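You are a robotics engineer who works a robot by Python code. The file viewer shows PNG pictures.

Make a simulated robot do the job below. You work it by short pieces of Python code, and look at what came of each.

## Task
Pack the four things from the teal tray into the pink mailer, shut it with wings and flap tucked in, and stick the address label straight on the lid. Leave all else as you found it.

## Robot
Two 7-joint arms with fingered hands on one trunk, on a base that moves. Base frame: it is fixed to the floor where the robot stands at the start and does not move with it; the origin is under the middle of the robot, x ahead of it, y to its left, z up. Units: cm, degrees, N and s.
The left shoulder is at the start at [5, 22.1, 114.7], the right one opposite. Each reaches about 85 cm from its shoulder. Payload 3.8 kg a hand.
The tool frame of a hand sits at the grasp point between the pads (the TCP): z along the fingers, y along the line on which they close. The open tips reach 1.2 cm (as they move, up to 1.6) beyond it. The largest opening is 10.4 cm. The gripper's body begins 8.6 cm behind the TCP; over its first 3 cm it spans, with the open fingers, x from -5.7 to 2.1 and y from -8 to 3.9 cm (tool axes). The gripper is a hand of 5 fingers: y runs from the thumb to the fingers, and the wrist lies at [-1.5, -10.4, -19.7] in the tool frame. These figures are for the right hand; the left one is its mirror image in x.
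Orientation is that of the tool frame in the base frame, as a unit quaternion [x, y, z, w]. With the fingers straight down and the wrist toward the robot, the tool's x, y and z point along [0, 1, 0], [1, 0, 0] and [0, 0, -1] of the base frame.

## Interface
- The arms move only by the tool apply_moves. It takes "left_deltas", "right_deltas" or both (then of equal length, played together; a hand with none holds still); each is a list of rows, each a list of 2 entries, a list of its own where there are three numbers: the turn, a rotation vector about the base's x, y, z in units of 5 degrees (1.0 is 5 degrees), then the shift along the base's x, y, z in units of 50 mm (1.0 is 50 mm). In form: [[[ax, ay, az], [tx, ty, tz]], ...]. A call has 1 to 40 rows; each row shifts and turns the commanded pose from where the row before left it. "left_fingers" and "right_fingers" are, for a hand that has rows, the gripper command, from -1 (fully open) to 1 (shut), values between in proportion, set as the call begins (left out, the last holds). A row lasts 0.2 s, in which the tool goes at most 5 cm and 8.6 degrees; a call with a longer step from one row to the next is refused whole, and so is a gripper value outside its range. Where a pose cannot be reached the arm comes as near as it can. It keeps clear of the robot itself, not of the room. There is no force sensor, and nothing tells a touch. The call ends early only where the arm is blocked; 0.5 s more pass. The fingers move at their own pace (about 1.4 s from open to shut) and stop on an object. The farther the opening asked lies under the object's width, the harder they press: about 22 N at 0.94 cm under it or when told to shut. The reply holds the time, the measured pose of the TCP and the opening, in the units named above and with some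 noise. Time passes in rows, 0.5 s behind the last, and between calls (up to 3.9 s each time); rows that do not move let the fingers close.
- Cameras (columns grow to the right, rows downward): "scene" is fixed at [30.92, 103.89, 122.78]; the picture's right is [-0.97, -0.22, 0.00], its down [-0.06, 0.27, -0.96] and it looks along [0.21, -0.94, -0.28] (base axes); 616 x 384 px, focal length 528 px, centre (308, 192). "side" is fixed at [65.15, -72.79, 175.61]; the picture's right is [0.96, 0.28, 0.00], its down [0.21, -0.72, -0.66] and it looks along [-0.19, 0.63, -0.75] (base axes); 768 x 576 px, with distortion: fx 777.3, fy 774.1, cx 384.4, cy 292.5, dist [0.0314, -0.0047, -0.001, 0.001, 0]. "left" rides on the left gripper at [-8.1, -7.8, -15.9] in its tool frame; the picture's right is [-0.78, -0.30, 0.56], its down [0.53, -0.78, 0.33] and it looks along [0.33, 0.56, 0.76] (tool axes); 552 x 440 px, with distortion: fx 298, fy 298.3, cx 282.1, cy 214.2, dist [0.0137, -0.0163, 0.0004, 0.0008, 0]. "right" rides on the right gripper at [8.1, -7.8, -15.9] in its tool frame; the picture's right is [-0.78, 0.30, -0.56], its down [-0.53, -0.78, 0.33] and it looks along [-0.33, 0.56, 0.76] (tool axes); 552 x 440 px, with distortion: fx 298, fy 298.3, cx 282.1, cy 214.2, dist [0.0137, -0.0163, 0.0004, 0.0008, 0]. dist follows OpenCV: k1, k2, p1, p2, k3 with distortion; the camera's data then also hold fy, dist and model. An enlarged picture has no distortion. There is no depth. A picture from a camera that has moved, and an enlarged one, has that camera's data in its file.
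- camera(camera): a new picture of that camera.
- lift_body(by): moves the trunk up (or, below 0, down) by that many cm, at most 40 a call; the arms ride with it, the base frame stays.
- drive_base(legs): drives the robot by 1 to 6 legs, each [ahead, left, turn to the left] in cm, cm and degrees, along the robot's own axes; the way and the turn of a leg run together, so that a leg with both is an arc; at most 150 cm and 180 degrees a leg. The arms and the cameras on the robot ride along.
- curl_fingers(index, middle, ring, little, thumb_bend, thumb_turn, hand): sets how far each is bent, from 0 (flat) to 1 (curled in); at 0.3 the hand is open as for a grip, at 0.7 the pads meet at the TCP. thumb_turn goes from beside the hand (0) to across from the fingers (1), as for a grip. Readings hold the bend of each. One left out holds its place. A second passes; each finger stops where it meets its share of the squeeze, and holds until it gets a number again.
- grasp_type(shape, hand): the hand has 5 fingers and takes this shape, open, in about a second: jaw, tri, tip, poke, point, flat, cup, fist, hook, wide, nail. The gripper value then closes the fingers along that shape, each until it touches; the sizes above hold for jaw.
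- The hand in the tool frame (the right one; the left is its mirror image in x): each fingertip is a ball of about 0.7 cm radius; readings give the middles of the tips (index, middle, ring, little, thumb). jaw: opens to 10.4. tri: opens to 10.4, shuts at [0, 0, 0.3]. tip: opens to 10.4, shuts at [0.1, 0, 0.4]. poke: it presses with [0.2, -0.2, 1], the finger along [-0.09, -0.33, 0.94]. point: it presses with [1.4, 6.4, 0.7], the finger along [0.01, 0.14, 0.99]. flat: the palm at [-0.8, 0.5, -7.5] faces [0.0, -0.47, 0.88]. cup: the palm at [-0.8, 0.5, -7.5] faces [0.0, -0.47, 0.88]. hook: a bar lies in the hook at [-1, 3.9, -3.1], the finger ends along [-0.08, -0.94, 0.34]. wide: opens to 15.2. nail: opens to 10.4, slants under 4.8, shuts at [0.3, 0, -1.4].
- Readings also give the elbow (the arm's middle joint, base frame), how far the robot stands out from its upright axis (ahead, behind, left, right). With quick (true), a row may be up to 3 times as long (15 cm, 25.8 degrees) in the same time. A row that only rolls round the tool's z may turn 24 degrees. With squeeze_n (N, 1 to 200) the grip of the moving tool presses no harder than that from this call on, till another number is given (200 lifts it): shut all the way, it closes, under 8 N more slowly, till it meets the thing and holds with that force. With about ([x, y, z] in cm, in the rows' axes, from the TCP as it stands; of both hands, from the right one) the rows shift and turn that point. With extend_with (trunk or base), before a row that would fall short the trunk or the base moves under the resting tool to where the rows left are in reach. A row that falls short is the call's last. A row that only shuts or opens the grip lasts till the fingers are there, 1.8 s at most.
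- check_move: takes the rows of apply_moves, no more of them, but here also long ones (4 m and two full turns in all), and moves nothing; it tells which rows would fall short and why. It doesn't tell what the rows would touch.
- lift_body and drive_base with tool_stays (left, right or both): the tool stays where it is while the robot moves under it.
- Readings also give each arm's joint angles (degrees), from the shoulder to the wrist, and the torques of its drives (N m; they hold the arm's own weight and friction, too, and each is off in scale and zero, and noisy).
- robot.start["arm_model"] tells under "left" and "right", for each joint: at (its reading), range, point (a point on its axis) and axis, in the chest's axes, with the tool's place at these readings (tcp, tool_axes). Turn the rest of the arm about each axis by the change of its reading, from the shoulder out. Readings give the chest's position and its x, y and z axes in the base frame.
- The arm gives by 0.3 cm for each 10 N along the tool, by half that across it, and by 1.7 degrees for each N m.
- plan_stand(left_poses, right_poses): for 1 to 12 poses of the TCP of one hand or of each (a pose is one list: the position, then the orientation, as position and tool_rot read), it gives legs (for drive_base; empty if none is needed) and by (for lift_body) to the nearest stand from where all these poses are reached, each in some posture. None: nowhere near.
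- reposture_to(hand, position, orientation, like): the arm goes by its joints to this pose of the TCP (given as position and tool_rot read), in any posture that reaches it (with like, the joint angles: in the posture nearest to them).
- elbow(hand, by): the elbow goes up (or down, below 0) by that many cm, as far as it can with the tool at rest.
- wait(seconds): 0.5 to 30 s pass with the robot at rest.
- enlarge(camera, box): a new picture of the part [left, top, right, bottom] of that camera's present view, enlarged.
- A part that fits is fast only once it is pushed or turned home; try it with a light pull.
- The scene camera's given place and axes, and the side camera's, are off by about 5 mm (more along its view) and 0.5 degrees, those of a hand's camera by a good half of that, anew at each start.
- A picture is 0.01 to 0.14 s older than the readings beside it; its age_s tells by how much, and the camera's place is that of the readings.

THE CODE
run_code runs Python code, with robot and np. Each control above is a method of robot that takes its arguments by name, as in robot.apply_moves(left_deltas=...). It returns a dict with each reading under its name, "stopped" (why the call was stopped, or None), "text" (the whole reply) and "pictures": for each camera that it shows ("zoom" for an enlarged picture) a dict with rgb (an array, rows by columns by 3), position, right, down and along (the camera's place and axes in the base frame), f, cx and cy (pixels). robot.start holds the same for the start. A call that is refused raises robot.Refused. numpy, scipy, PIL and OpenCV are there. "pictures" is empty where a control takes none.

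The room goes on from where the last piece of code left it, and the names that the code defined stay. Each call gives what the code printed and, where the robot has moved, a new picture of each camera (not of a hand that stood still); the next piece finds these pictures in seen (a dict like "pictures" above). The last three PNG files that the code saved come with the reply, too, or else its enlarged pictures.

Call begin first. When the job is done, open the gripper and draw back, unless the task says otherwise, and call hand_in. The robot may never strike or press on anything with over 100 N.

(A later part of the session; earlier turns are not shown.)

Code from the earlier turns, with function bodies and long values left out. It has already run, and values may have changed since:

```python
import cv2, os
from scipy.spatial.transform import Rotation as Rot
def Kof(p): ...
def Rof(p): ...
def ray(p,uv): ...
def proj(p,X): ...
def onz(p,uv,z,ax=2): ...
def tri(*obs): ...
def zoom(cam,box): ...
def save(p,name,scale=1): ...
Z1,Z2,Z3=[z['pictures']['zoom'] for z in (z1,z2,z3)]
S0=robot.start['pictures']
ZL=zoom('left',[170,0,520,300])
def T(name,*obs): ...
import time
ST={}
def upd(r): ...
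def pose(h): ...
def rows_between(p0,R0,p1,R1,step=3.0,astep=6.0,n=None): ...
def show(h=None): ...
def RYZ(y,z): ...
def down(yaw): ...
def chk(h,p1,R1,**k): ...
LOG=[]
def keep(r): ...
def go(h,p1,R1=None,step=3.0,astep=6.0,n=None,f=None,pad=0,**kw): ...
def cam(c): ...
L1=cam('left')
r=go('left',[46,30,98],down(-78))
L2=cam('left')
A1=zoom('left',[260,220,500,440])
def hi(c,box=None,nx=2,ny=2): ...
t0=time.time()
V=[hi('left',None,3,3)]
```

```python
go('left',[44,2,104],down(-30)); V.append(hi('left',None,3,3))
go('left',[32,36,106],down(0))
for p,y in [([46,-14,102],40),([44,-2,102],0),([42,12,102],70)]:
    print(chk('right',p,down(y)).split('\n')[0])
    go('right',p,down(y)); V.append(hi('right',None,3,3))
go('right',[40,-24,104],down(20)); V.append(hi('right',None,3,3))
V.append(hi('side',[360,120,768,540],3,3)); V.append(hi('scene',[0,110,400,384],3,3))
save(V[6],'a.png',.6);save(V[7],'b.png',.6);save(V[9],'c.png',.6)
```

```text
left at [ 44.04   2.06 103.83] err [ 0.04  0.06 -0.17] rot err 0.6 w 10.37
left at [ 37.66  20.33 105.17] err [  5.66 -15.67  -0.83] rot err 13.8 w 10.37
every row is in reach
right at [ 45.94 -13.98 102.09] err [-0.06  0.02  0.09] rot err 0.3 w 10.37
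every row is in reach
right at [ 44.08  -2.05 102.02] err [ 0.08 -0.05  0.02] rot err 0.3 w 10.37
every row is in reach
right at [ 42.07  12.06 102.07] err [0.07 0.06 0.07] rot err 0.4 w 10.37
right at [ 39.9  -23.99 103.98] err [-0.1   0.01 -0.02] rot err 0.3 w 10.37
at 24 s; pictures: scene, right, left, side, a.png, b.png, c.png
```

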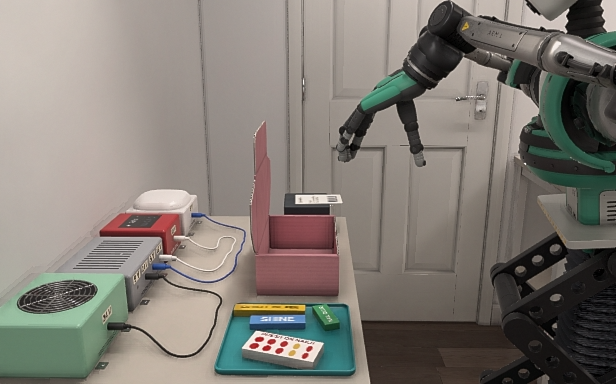

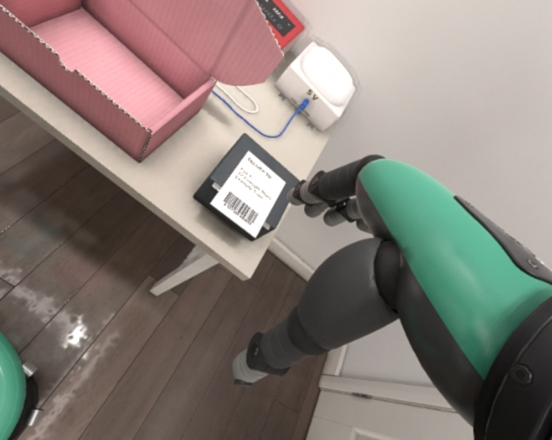

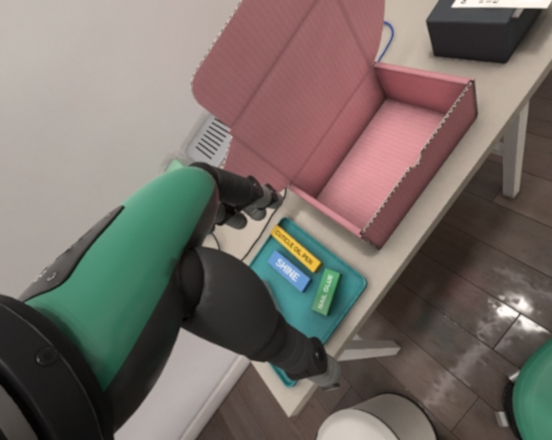

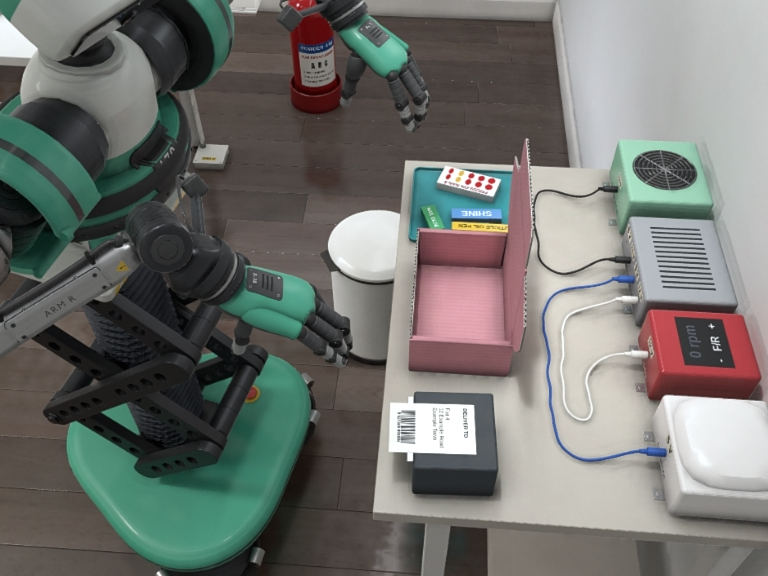

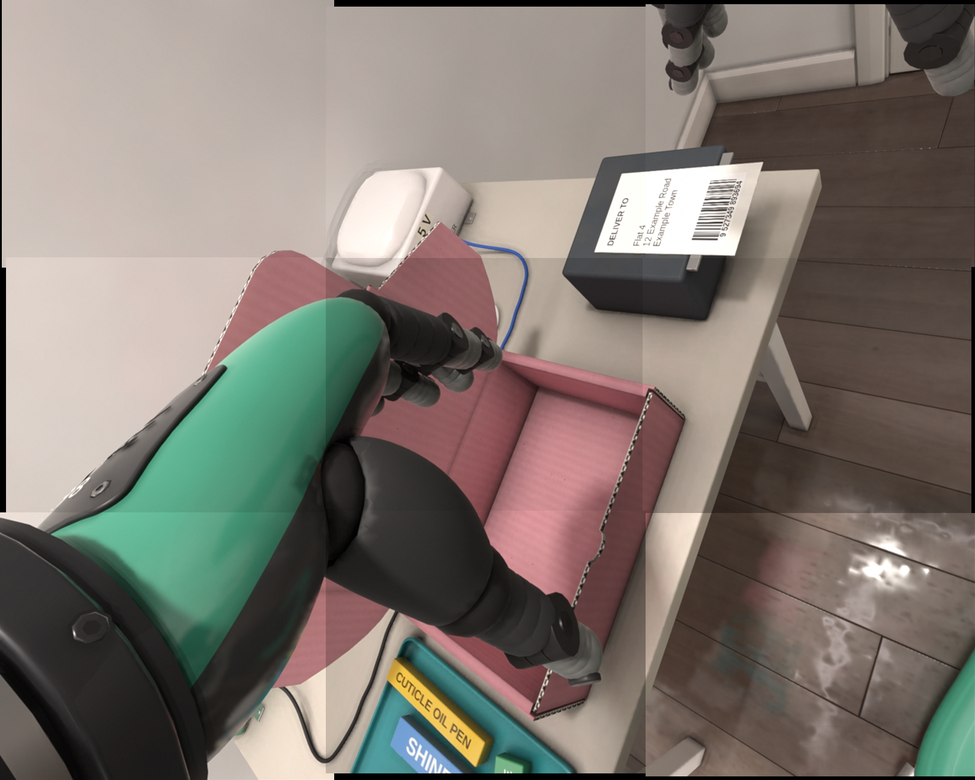

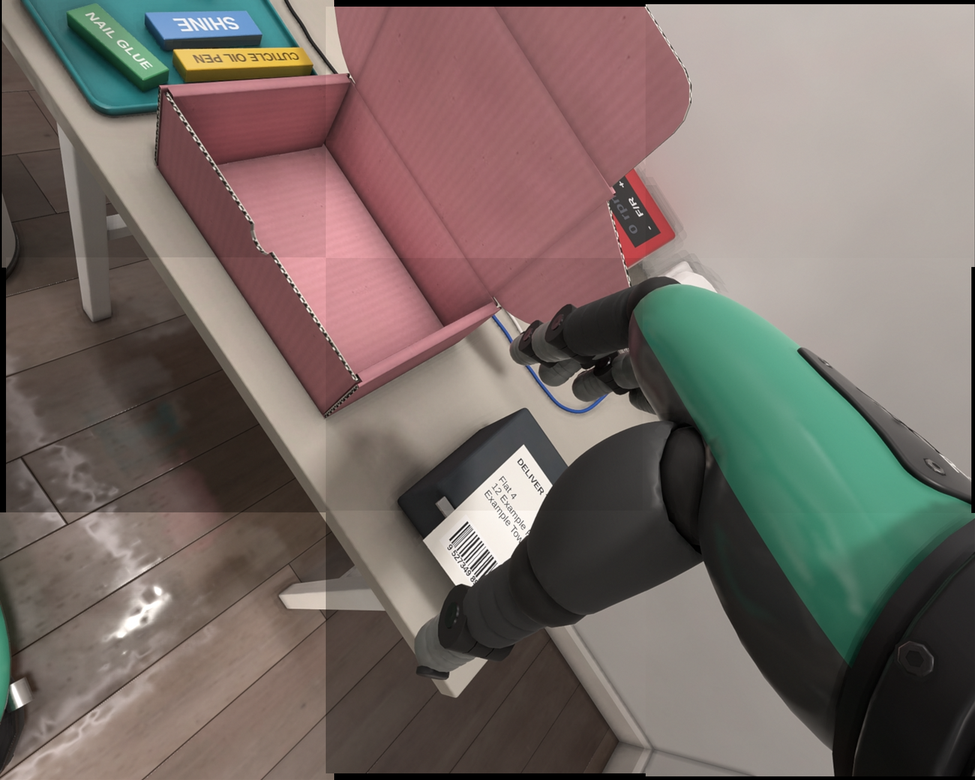

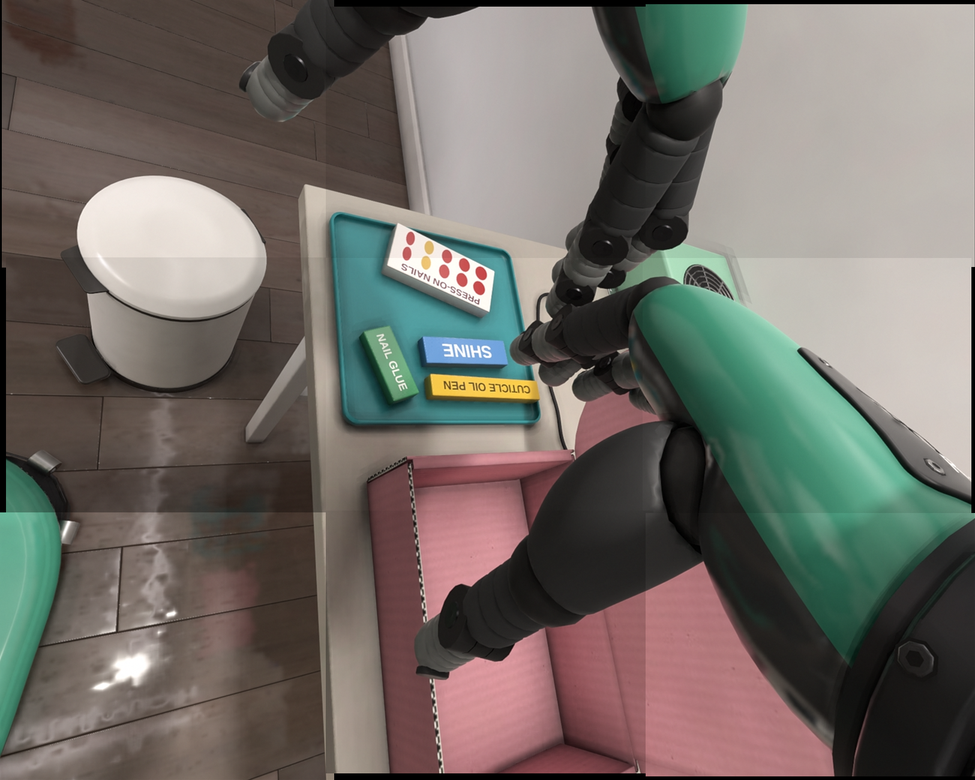

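```python
_go=go
def go(h,p1,R1=None,tol=1.0,**k):
    R1_=R1 if R1 is not None else pose(h)[1]
    r=_go(h,p1,R1_,**k)
    p,R=pose(h)
    if r['stopped'] or np.linalg.norm(p-np.array(p1))>tol or np.degrees((R*R1_.inv()).magnitude())>4:
        print(r['text']); raise RuntimeError('fell short')
    return r
def ortho(p,z,x0,x1,y0,y1,s=30):
    # image: up = +x, left = +y
    w=int((y1-y0)*s);h=int((x1-x0)*s)
    jj,ii=np.meshgrid(np.arange(w),np.arange(h))
    X=np.stack([x1-ii/s,y1-jj/s,np.full(ii.shape,z,float)],-1).reshape(-1,3)
    c=(X-np.array(p['position']))@Rof(p).T
    if p.get('dist') is not None: uv=proj(p,X)
    else: uv=c[:,:2]/c[:,2:]*[p['f'],p.get('fy',p['f'])]+[p['cx'],p['cy']]
    uv=np.where(c[:,2:]>1,uv,-1).reshape(h,w,2).astype(np.float32)
    return cv2.remap(p['rgb'],uv[...,0],uv[...,1],cv2.INTER_CUBIC),uv
regions=[(79.7,40,62,24,44),(86.5,48,65,-26,-12)]
# patch tracks by normalised correlation in rectified views
tracks=[]
for (z,x0,x1,y0,y1),ref in zip(regions,[4,1]):
    s=30
    O=[ortho(p,z,x0,x1,y0,y1,s) for p in V]
    G=[cv2.GaussianBlur(cv2.cvtColor(o[0],cv2.COLOR_RGB2GRAY).astype(np.float32),(0,0),1.5) for o in O]
    pts=cv2.goodFeaturesToTrack(G[ref],120,0.05,22,blockSize=9)[:,0].astype(int)
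    for u,v in pts:
        hw=20;sr=45
        if min(u,v)<hw+sr or u>G[ref].shape[1]-hw-sr-1 or v>G[ref].shape[0]-hw-sr-1: continue
        t=G[ref][v-hw:v+hw+1,u-hw:u+hw+1]; tr={}
        for k,g in enumerate(G):
            m=cv2.matchTemplate(g[v-hw-sr:v+hw+sr+1,u-hw-sr:u+hw+sr+1],t,cv2.TM_CCOEFF_NORMED)
            _,mx,_,(a,b)=cv2.minMaxLoc(m)
            if mx<0.88 or a in(0,2*sr) or b in (0,2*sr): continue
            da=(m[b,a-1]-m[b,a+1])/(2*(m[b,a-1]-2*mx+m[b,a+1])-1e-9);db=(m[b-1,a]-m[b+1,a])/(2*(m[b-1,a]-2*mx+m[b+1,a])-1e-9)
            uu,vv=u+a-sr+da,v+b-sr+db
            tr[k]=proj(V[k],[x1-vv/s,y1-uu/s,z])
        if len(tr)>=4: tracks.append(tr)
print(len(tracks),[sum(k in t for t in tracks) for k in range(len(V))],[v['cam'] for v in V])
```

```text
91 [47, 37, 31, 54, 54, 45, 60, 49, 14, 51, 37, 86, 51] ['left', 'right', 'left', 'left', 'left', 'left', 'left', 'right', 'right', 'right', 'right', 'side', 'scene']
at 24 s; pictures: none, as the robot has not moved
```

```python
from scipy.optimize import least_squares
CAMS=['left','right','side','scene']
def apply_c(p,c):
    q=dict(p);Rm=Rof(p)
    # nearest rotation
    U,_,Vt=np.linalg.svd(Rm);Rm=U@Vt
    q['position']=np.array(p['position'])+Rm.T@c[3:6]
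    Rn=Rot.from_rotvec(np.radians(c[:3])).as_matrix()@Rm
    q['right'],q['down'],q['along']=Rn
    return q
obs=[(i,k,uv) for i,t in enumerate(tracks) for k,uv in t.items()]
X0=np.array([tri(*[(V[k],uv) for k,uv in t.items()])[0] for t in tracks])
oi=np.array([o[0] for o in obs]);ok=np.array([o[1] for o in obs]);ouv=np.array([o[2] for o in obs])
nV=len(V)
def res(x,full=False):
    C=x[:24].reshape(4,6);D=x[24:24+6*nV].reshape(nV,6);X=x[24+6*nV:].reshape(-1,3)
    out=np.zeros((len(obs),2))
    for k,p in enumerate(V):
        q=apply_c(p,C[CAMS.index(p['cam'])]+D[k]);m=ok==k
        c=(X[oi[m]]-q['position'])@Rof(q).T
        out[m]=c[:,:2]/c[:,2:]*q['f']+[q['cx'],q['cy']]-ouv[m]
    if full: return out
    sc=np.array([[.2]*3+[.2]*3]*2+[[.4]*3+[.5]*3]*2)
    sd=np.array([[.06]*3+[.04]*3 if p['cam'] in('left','right') else [.001]*6 for p in V])
    return np.concatenate([out.ravel()/1.0,(C/sc).ravel(),(D/sd).ravel()])
x0=np.concatenate([np.zeros(24+6*nV),X0.ravel()])
print('before',np.median(np.linalg.norm(res(x0,True),axis=1)))
sol=least_squares(res,x0,loss='soft_l1',f_scale=1.5,max_nfev=40)
print('after',np.median(np.linalg.norm(res(sol.x,True),axis=1)))
CAL=dict(zip(CAMS,sol.x[:24].reshape(4,6)));print(CAL)
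print(sol.x[24:24+6*nV].reshape(nV,6))
XX=sol.x[24+6*nV:].reshape(-1,3);print(np.sort(XX[:,2]))
VC=[apply_c(p,CAL[p['cam']]+sol.x[24:24+6*nV].reshape(nV,6)[k]) for k,p in enumerate(V)]
```

```text
before 5.231251795437258
after 0.5985989255054824
{'left': array([ 0.05,  0.08,  0.13, -0.1 , -0.04, -0.08]), 'right': array([ 0.07,  0.07, -0.02, -0.11,  0.07, -0.02]), 'side': array([ 0.07, -0.21, -0.39, -0.06, -0.17,  0.18]), 'scene': array([-0.16, -0.06,  0.  ,  0.07, -0.08, -0.  ])}
[[-0.05 -0.01  0.01  0.02 -0.05  0.04]
 [-0.03  0.   -0.02 -0.   -0.05 -0.03]
 [-0.03 -0.01 -0.    0.01 -0.03  0.01]
 [ 0.02 -0.05 -0.03  0.04  0.04 -0.01]
 [ 0.04  0.03 -0.   -0.02  0.04  0.03]
 [ 0.05  0.05 -0.02 -0.05  0.06  0.  ]
 [-0.    0.06  0.16 -0.07 -0.1  -0.15]
 [ 0.05 -0.01 -0.01 -0.01  0.04  0.01]
 [ 0.08 -0.08 -0.    0.07  0.08  0.02]
 [-0.05  0.2   0.01 -0.21 -0.06 -0.02]
 [ 0.02 -0.03 -0.    0.04  0.03  0.  ]
 [ 0.   -0.   -0.   -0.   -0.    0.  ]
 [-0.    0.   -0.    0.    0.   -0.  ]]
[79.05 79.16 79.23 79.44 79.46 79.46 79.46 79.47 79.47 79.47 79.48 79.48 79.49 79.52 79.52 79.53 79.56 79.57 79.59 79.59 79.61 79.63 79.66 79.66
 79.7  79.7  79.7  79.74 79.77 79.77 79.78 79.79 79.8  79.82 79.82 79.83 79.83 79.83 79.83 79.84 79.85 79.85 79.85 79.85 79.85 79.86 79.86 79.87
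 79.87 79.87 79.87 79.88 79.88 79.94 85.58 85.77 86.02 86.22 86.27 86.27 86.28 86.28 86.28 86.28 86.28 86.28 86.29 86.29 86.3  86.3  86.3  86.3
 86.3  86.31 86.31 86.31 86.31 86.31 86.32 86.32 86.33 86.33 86.33 86.33 86.33 86.34 86.34 86.34 86.34 86.34 86.35]
at 24 s; pictures: none, as the robot has not moved
```

```python
_zoom=zoom
def cal(p,c): 
    q=apply_c(p,CAL[c]);q['cam']=c;return q
def Z(c,box): return cal(_zoom(c,box),c)
def HI(c,box=None,nx=2,ny=2): return cal(hi(c,box,nx,ny),c)
def CAM(c): return cal(cam(c),c)
def grid(im,x0,x1,y0,y1,s,step=2):
    im=im.copy()
    for x in np.arange(np.ceil(x0/step)*step,x1,step):
        r=int(round((x1-x)*s));im[r:r+1]=(im[r:r+1]*.6+np.array([0,0,255])*.4).astype(np.uint8);cv2.putText(im,'%g'%x,(2,r-2),0,.45,(0,0,200),1)
    for y in np.arange(np.ceil(y0/step)*step,y1,step):
        r=int(round((y1-y)*s));im[:,r:r+1]=(im[:,r:r+1]*.6+np.array([0,0,255])*.4).astype(np.uint8);cv2.putText(im,'%g'%y,(r+2,12),0,.45,(0,0,200),1)
    return im
def og(p,z,x0,x1,y0,y1,s=40,step=2): return grid(ortho(p,z,x0,x1,y0,y1,s)[0],x0,x1,y0,y1,s,step)
save(og(VC[4],79.7,38,62,22,46),'a.png')
save(og(VC[7],85.6,42,68,-10,24,30),'b.png')
save(og(VC[5],85.6,42,68,-10,24,30),'c.png')
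```

```text
at 24 s; pictures: a.png, b.png, c.png
```

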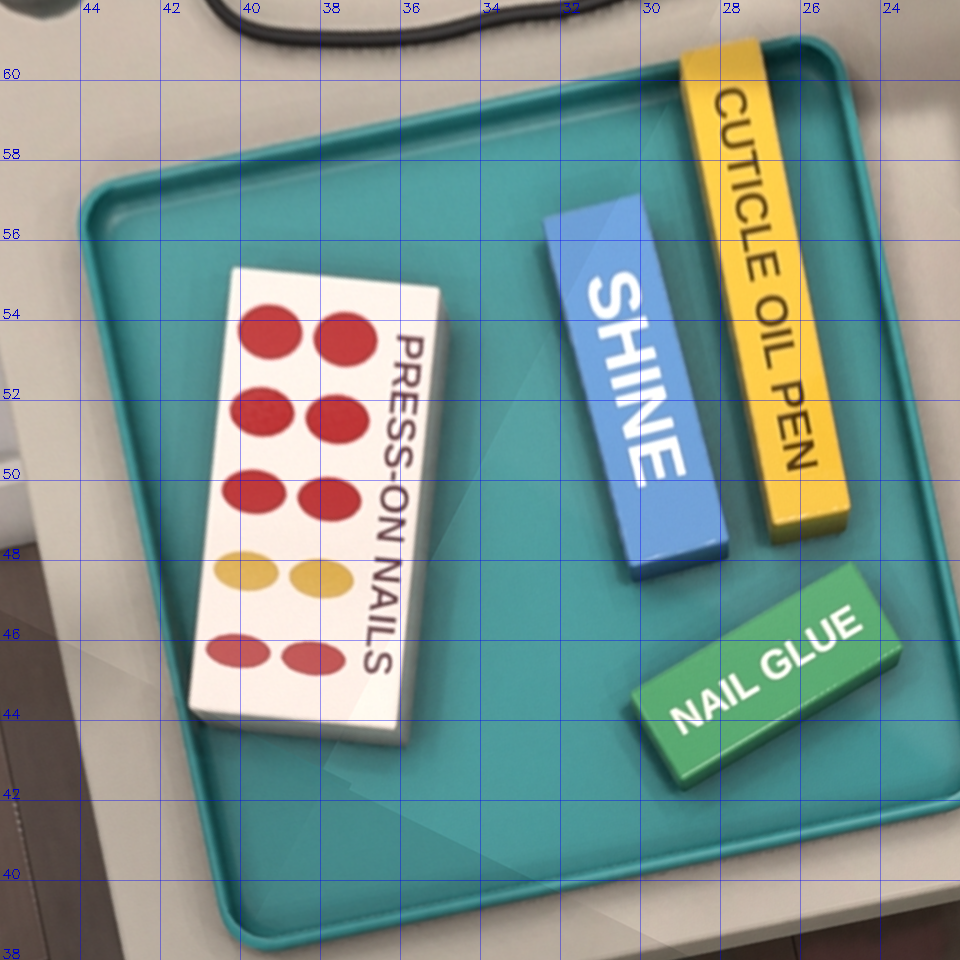

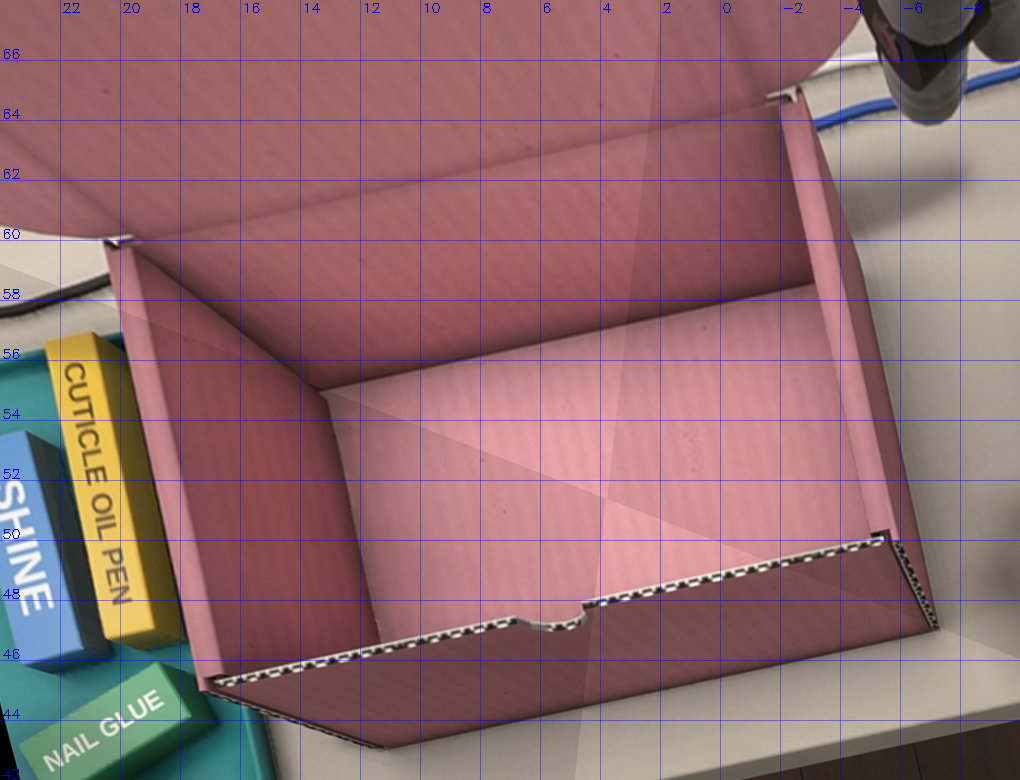

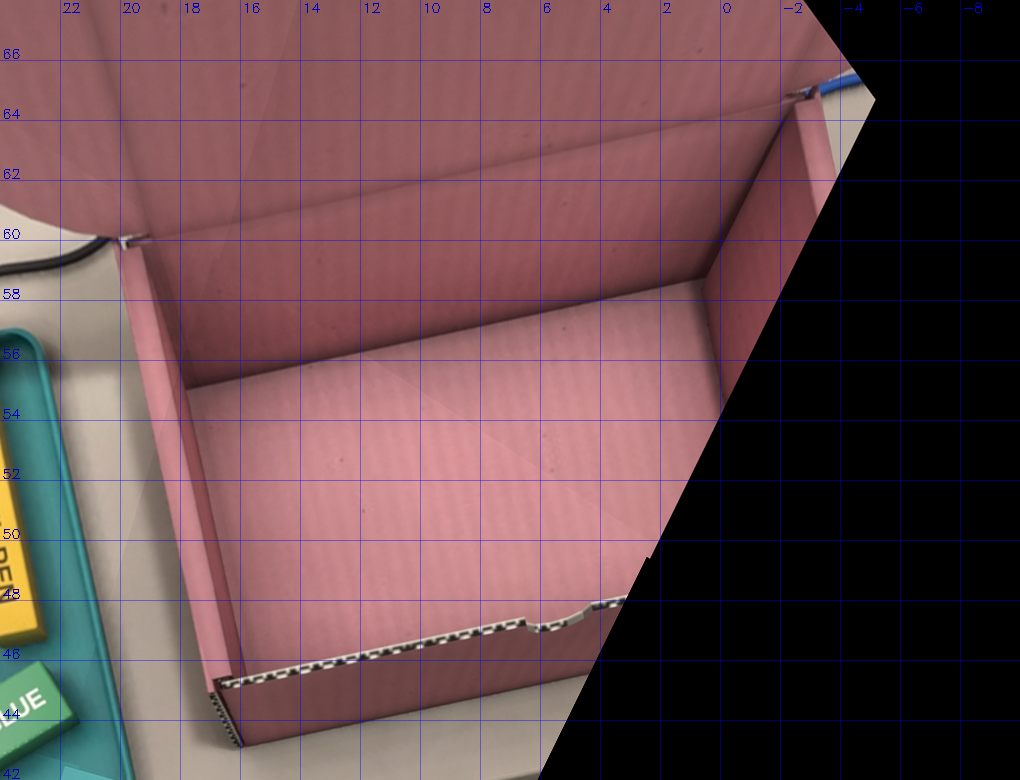

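```python
def O2(p,z,x1,y1,s,uv): return (p,proj(p,[x1-uv[1]/s,y1-uv[0]/s,z]))
b=lambda uv:O2(VC[7],85.6,68,24,30,uv); c=lambda uv:O2(VC[5],85.6,68,24,30,uv)
v=lambda k,uv:(VC[k],(uv[0]/.6,uv[1]/.6))
T('FLt',b((200,690)),c((209,690)),v(4,(921,277)),v(6,(533,718)))
T('BLt',b((104,243)),c((115,243)),v(4,(724,170)))
T('BRt',b((803,89)),c((820,95)))
T('FRt',b((895,540)),v(6,(652,386)))
T('inBL',b((319,391)),c((185,391)))
T('inBR',c((703,279)),v(6,(538,388)),v(2,(392,260)))
T('FLb',b((385,749)),c((243,746)),v(4,(917,337)))
T('FRb',b((938,629)),v(6,(685,417)))
T('wingR tip',v(6,(440,223)),v(2,(244,127)))
T('wingL tip',v(4,(601,122)),v(3,(423,208)))
T('lid R top',v(6,(370,288)),v(2,(214,143)),v(7,(612,193)))
T('lid L top',v(2,(208,306)),v(3,(421,80)))
T('table corner',v(4,(637,632)),v(3,(752,656)),v(9,(303,184)))
T('table corner',v(6,(820,170)),v(2,(456,65)))
for name,pts in dict(nails=[(232,268),(441,288),(397,727),(190,707)],shine=[(544,217),(641,194),(727,541),(630,565)],pen=[(681,53),(760,39),(849,510),(769,524)],glue=[(851,562),(901,645),(680,778),(631,694)]).items():
    print(name,[ (62-q[1]/40,46-q[0]/40) for q in pts])
for X in XX:
    if X[2]<81: print(X,end=' ')
save(VC[8],'a.png',.6);save(VC[10],'b.png',.6);save(VC[12],'c.png',.6)
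```

```text
FLt [44.92 16.91 86.09] [0.07 0.09 0.2  0.08]
BLt [59.51 20.05 86.05] [0.03 0.02 0.05]
BRt [64.28 -3.   86.29] [0.08 0.08]
FRt [49.69 -6.   86.4 ] [0.06 0.06]
inBL [59.33 19.   78.67] [0.02 0.02]
inBR [63.74 -2.04 78.7 ] [0.15 0.13 0.24]
FLb [44.97 16.74 78.08] [0.02 0.04 0.03]
FRb [49.69 -6.04 78.6 ] [0.01 0.01]
wingR tip [65.55 -8.41 97.29] [0.14 0.14]
wingL tip [58.17 25.65 97.35] [0.05 0.05]
lid R top [ 64.07  -1.52 100.42] [0.14 0.21 0.08]
lid L top [ 60.17  18.46 100.22] [0.02 0.02]
table corner [35.71 42.74 77.93] [0.07 0.07 0.01]
table corner [ 51.18 -30.    77.75] [0.05 0.05]
nails [(55.3, 40.2), (54.8, 34.975), (43.825, 36.075), (44.325, 41.25)]
shine [(56.575, 32.4), (57.15, 29.975), (48.475, 27.825), (47.875, 30.25)]
pen [(60.675, 28.975), (61.025, 27.0), (49.25, 24.775), (48.9, 26.775)]
glue [(47.95, 24.725), (45.875, 23.475), (42.55, 29.0), (44.65, 30.225)]
[46.99 36.11 79.8 ] [52.43 35.83 79.87] [50.63 35.82 79.83] [53.4  35.51 79.63] [47.55 36.58 79.82] [48.91 35.92 79.82] [45.53 36.33 79.79] [49.93 36.12 79.83] [57.9  27.18 79.7 ] [52.31 26.34 79.59] [55.45 26.99 79.77] [46.18 36.67 79.85] [44.75 28.35 79.52] [51.5  35.66 79.83] [53.28 26.81 79.66] [56.09 27.4  79.7 ] [58.71 27.75 79.57] [44.31 29.18 79.52] [44.34 41.18 79.74] [50.79 29.38 79.47] [53.3  29.73 79.46] [52.46 30.71 79.61] [45.52 26.39 79.48] [54.07 29.93 79.46] [51.59 29.25 79.47] [53.8  31.   79.46] [44.58 27.51 79.53] [43.89 36.2  79.78] [54.64 35.06 79.94] [55.   30.4  79.49] [49.96 29.99 79.44] [55.12 40.06 79.84] [49.09 26.59 79.59] [51.26 30.33 79.47] [52.24 29.58 79.66] [57.22 27.74 79.77] [59.64 27.6  79.56] [54.29 26.9  79.7 ] [45.45 37.41 79.85] [45.57 38.87 79.85] [46.19 40.89 79.16] [48.19 30.13 79.23] [42.81 28.89 79.05] [48.57 27.85 79.87] [49.51 38.51 79.88] [49.3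  37.01 79.83] [49.81 40.34 79.86] [51.37 38.71 79.86] [51.43 40.11 79.87] [51.28 36.78 79.85] [53.12 36.6  79.88] [53.28 38.28 79.87] [54.77 31.13 79.48] [53.76 39.98 79.85]
at 24 s; pictures: a.png, b.png, c.png
```

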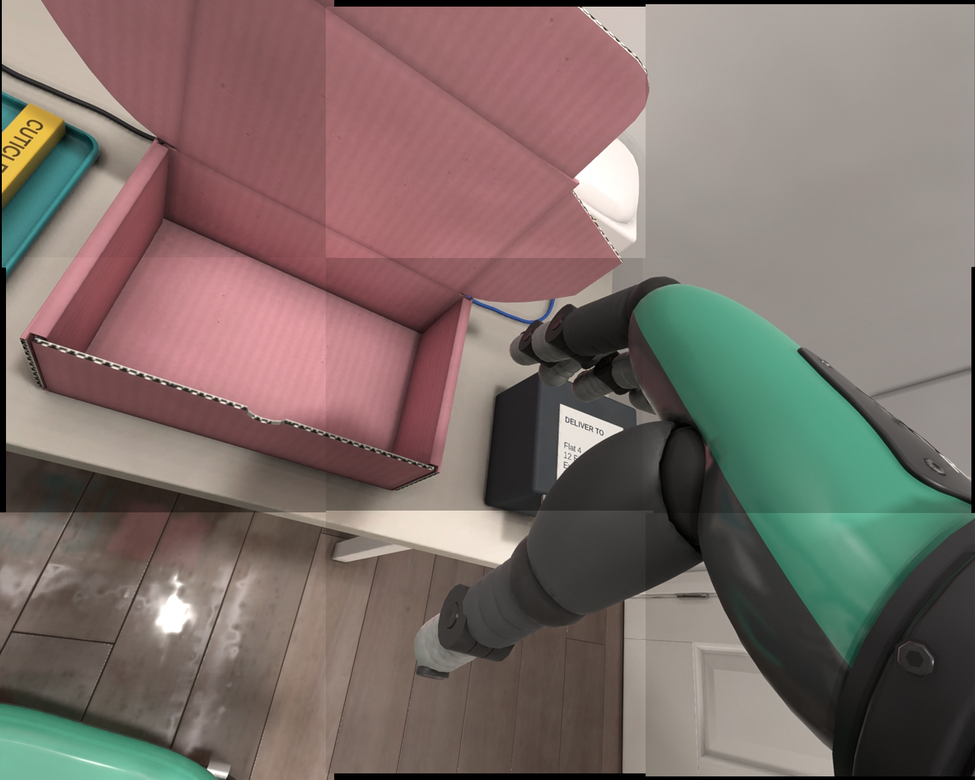

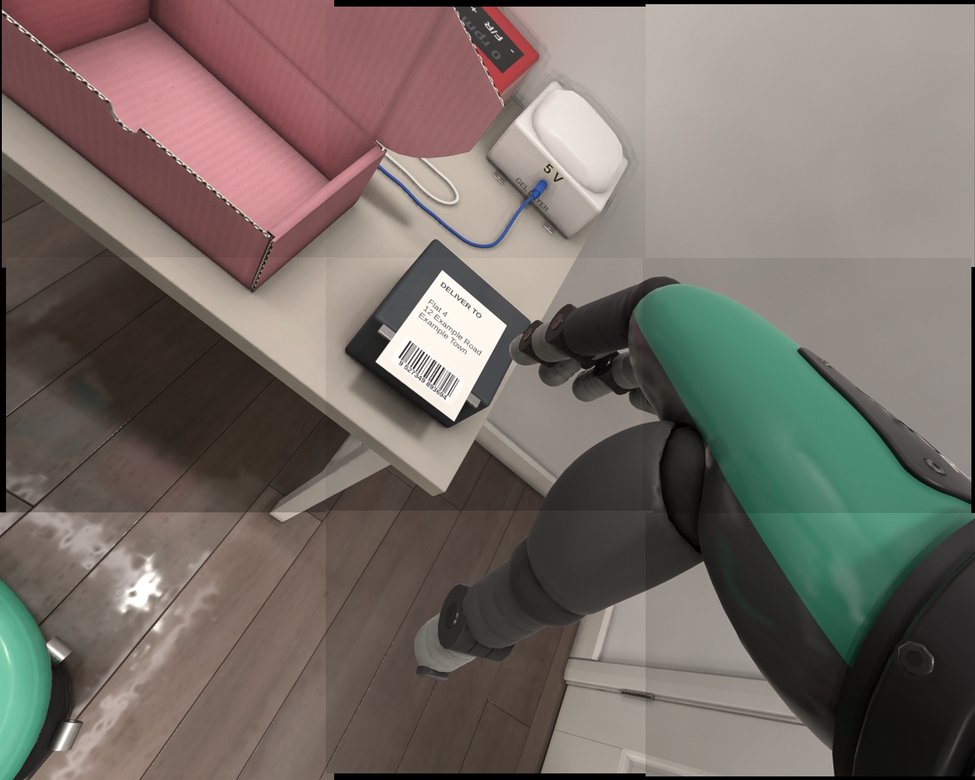

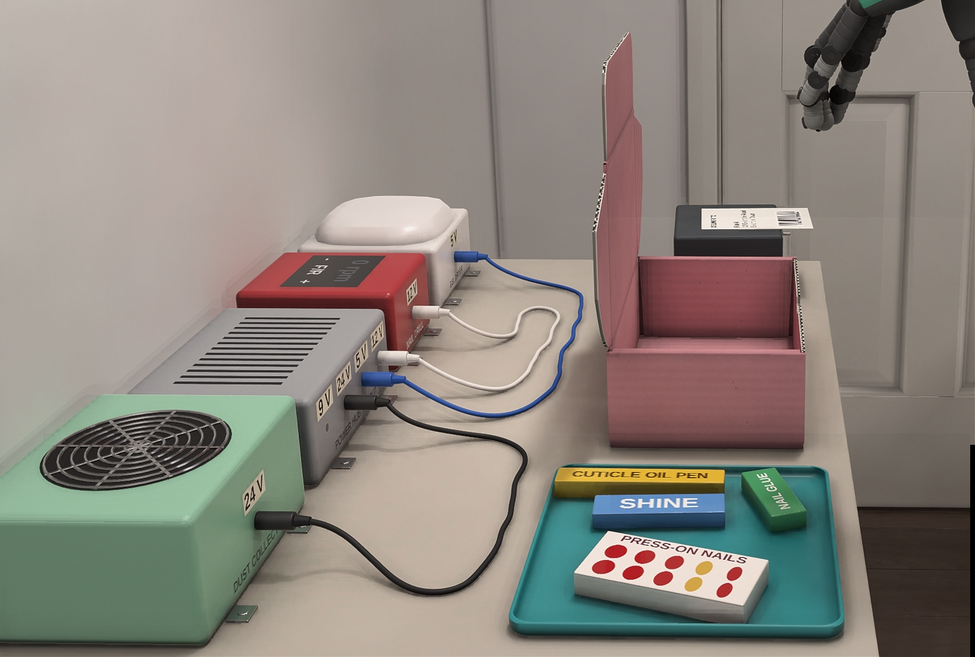

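```python
BC=np.array([54.6,6.99,0]);BY=11.8
def Rz(a): return Rot.from_euler('z',a,degrees=True)
def B(u,v,z): return BC+Rz(BY).apply([u,v,z])
def toB(X): return Rz(-BY).apply(np.array(X,float)-BC)
def Bd(u,v,z): return Rz(BY).apply([u,v,z])
def fing(h,f,n=1,**kw):
    r=upd(robot.apply_moves(**{h+'_deltas':[[[0,0,0],[0,0,0]]]*n,h+'_fingers':f},**kw));return r
go('left',[48,34,96],down(12))
def handview(h,c,axes=(1,2),rng=((-16,12),(-24,4)),s=24,off=0):
    p,R=pose(h);uv=proj(cal(S0[c],c),[p+R.apply([0,a,b]) for a in rng[0] for b in rng[1]])
    box=[*(uv.min(0)-3),*(uv.max(0)+3)];box=np.clip(box,0,[616,384,616,384])
    q=Z(c,box)
    w=int((rng[0][1]-rng[0][0])*s);hh=int((rng[1][1]-rng[1][0])*s)
    jj,ii=np.meshgrid(np.arange(w),np.arange(hh))
    L=np.zeros((hh*w,3));L[:,0]=off;L[:,1]=rng[0][1]-jj.ravel()/s;L[:,2]=rng[1][0]+ii.ravel()/s
    m=proj(q,p+R.apply(L)).reshape(hh,w,2).astype(np.float32)
    im=cv2.remap(q['rgb'],m[...,0],m[...,1],cv2.INTER_CUBIC)
    return grid(im,-rng[1][1],-rng[1][0],rng[0][0],rng[0][1],s)
ims=[]
for f in [-1,-0.35,0.0,0.35,0.6,1]:
    fing('left',f);print(f,ST['left_grip_width'],ST['left_bend'],ST['left_fingertips'])
    ims.append(handview('left','scene'))
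save(np.hstack(ims[:2]),'a.png');save(np.hstack(ims[2:4]),'b.png');save(np.hstack(ims[4:]),'c.png')
```

```text
left at [48.09 33.95 95.96] err [ 0.09 -0.05 -0.04] rot err 0.3 w 10.37
-1 10.37 [0.3, 0.3, 0.3, 0.3, 0.3, 0.97] [[-0.53, 5.86, 0.3], [1.03, 5.9, 0.4], [2.8, 5.92, 0.02], [4.27, 5.68, -1.9], [-0.01, -5.85, 0.24]]
-0.35 6.75 [0.44, 0.43, 0.43, 0.43, 0.45, 0.99] [[-0.59, 4.12, 0.36], [1.1, 4.27, 0.37], [2.71, 4.28, -0.03], [4.36, 4.49, -1.28], [0.08, -4.22, 0.26]]
0.0 5.14 [0.5, 0.5, 0.5, 0.5, 0.5, 1.0] [[-0.6, 3.29, 0.52], [1.06, 3.3, 0.36], [2.69, 3.36, 0.03], [4.24, 3.58, -1.22], [0.03, -3.28, 0.37]]
0.35 3.14 [0.59, 0.58, 0.57, 0.57, 0.58, 1.0] [[-0.55, 2.05, 0.36], [1.1, 2.31, 0.34], [2.67, 2.51, 0.05], [4.31, 2.63, -1.2], [0.0, -2.08, 0.17]]
0.6 2.06 [0.62, 0.63, 0.62, 0.61, 0.62, 1.0] [[-0.63, 1.72, 0.35], [1.07, 1.68, 0.4], [2.74, 1.74, -0.05], [4.31, 2.12, -1.14], [0.04, -1.75, 0.26]]
1 0.03 [0.69, 0.71, 0.71, 0.71, 0.7, 1.0] [[-0.58, 0.44, 0.48], [1.09, 0.41, 0.27], [2.6, 0.4, 0.03], [4.38, 0.55, -1.2], [-0.05, -0.39, 0.2]]
at 33 s; pictures: scene, left, side, a.png, b.png, c.png
```

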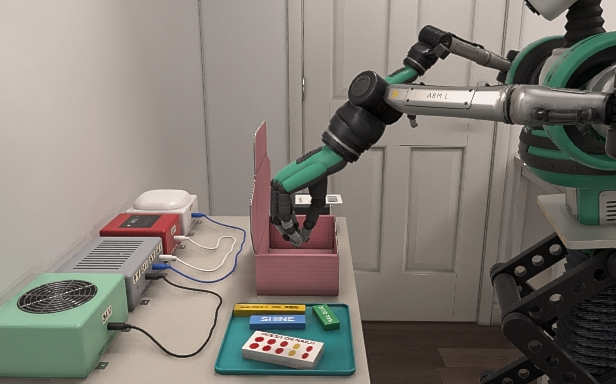

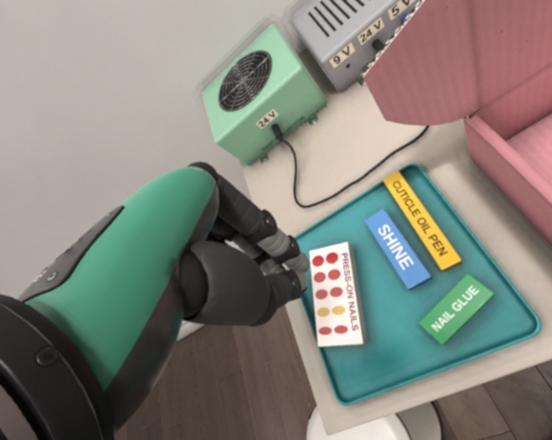

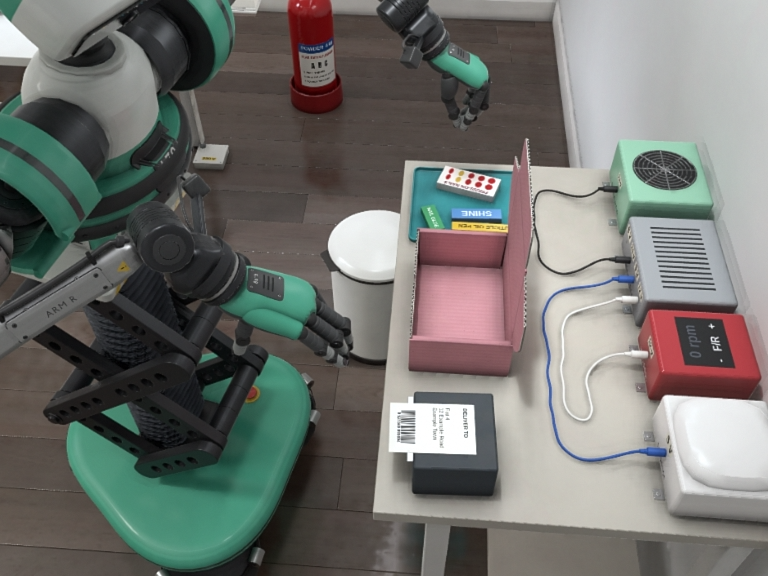

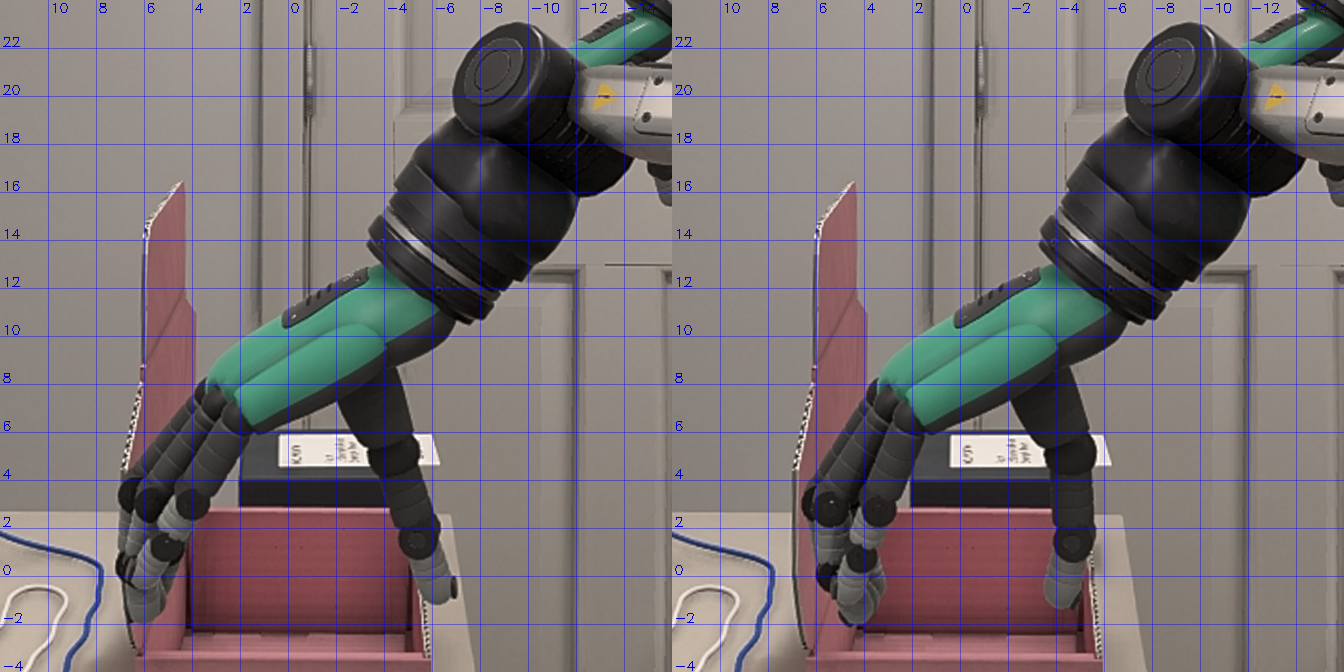

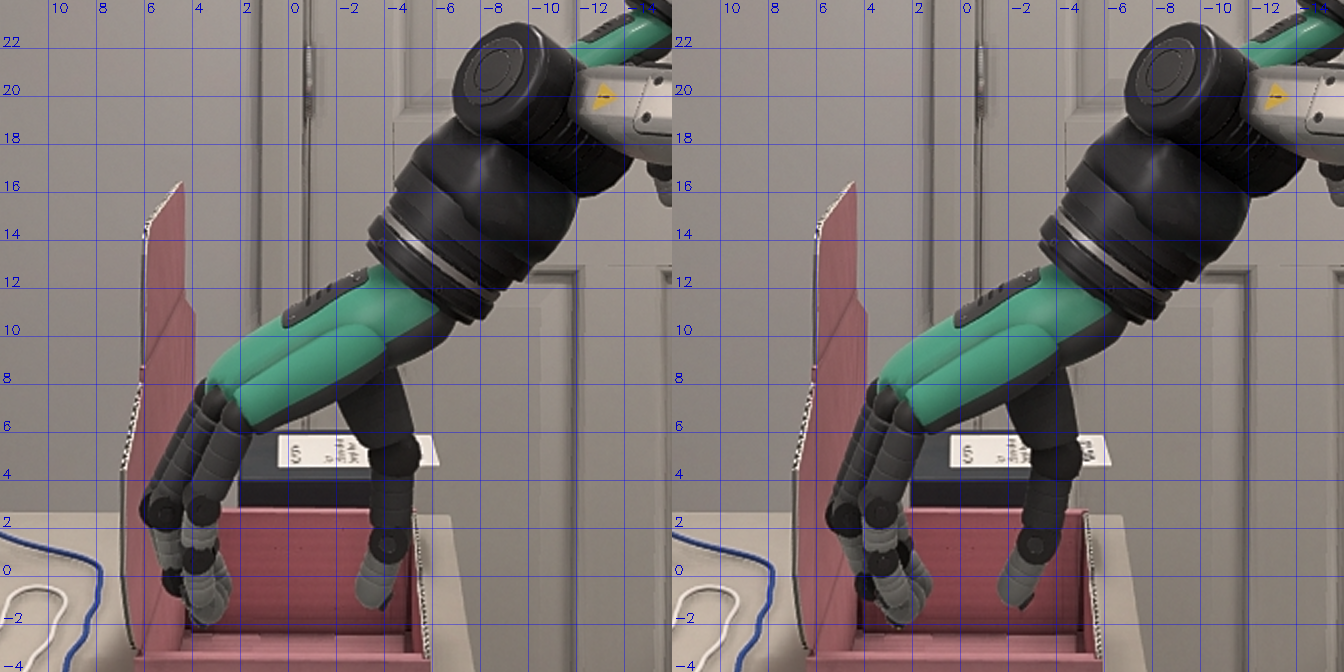

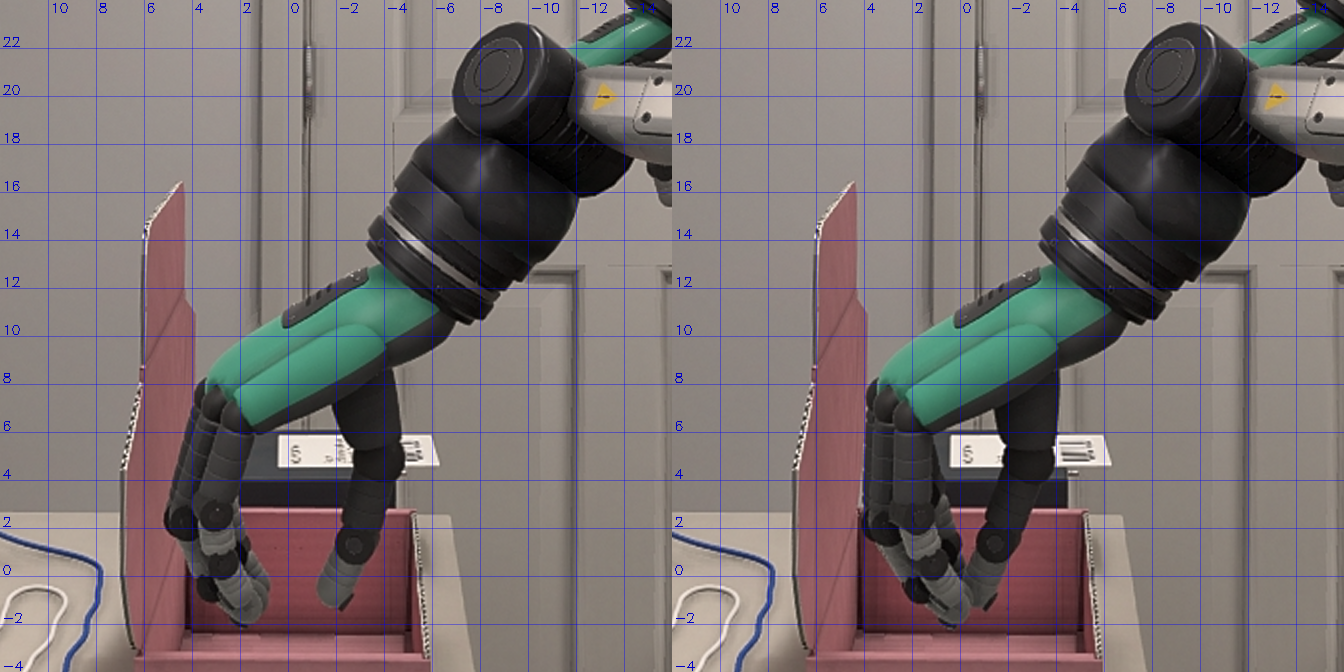

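```python
def vert(p,uv,xy):
    o,d=ray(p,uv); t=((np.array(xy)-o[:2])@d[:2])/(d[:2]@d[:2]); return o+t*d
sc=lambda uv:(uv[0]/.6,uv[1]/.6)
print('nails bottom',vert(VC[12],sc((748,622)),(44.35,41.25)),'top',vert(VC[12],sc((749,598)),(44.35,41.25)))
print('nails bottom',vert(VC[12],sc((575,595)),(55.25,40.2)),'top',vert(VC[12],sc((574,572)),(55.25,40.2)))
print('shine bottom',vert(VC[12],sc((592,529)),(56.7,32.4)),'top',vert(VC[12],sc((592,511)),(56.7,32.4)))
print('box bottom',vert(VC[12],sc((803,448)),(44.92,16.91)),'top',vert(VC[12],sc((804,352)),(44.92,16.91)))
save(np.hstack([og(VC[3],78.9,38,63,21,46,26),og(VC[9],78.9,38,63,21,46,26)]),'a.png')
def plane_view(p,O,ex,ey,r0,r1,s=30,step=2):
    # right = ex over r0, up = ey over r1
    w=int((r0[1]-r0[0])*s);hh=int((r1[1]-r1[0])*s)
    jj,ii=np.meshgrid(np.arange(w),np.arange(hh))
    X=np.array(O)+np.outer(r0[0]+jj.ravel()/s,ex)+np.outer(r1[1]-ii.ravel()/s,ey)
    c=(X-np.array(p['position']))@Rof(p).T
    m=proj(p,X) if p.get('dist') is not None else c[:,:2]/c[:,2:]*[p['f'],p.get('fy',p['f'])]+[p['cx'],p['cy']]
    m=np.where(c[:,2:]>1,m,-1).reshape(hh,w,2).astype(np.float32)
    im=cv2.remap(p['rgb'],m[...,0],m[...,1],cv2.INTER_CUBIC)
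    return grid(im,r1[0],r1[1],-r0[1],-r0[0],s,step)
save(plane_view(cal(S0['left'],'left'),B(7.45,0,86.1),Bd(0,-1,0),[0,0,1],(-20,20),(-2,24),26),'b.png')
save(np.hstack([plane_view(VC[5],B(7.45,0,86.1),Bd(0,-1,0),[0,0,1],(-20,0),(-2,24),26),plane_view(VC[8],B(7.45,0,86.1),Bd(0,-1,0),[0,0,1],(0,20),(-2,24),26)]),'c.png')
```

```text
nails bottom [44.07 41.19 78.8 ] top [44.02 41.18 80.42]
nails bottom [55.18 40.17 78.34] top [55.18 40.17 79.95]
shine bottom [56.74 32.41 78.22] top [56.7  32.4  79.58]
box bottom [44.91 16.91 77.87] top [44.96 16.92 85.86]
at 33 s; pictures: a.png, b.png, c.png
```

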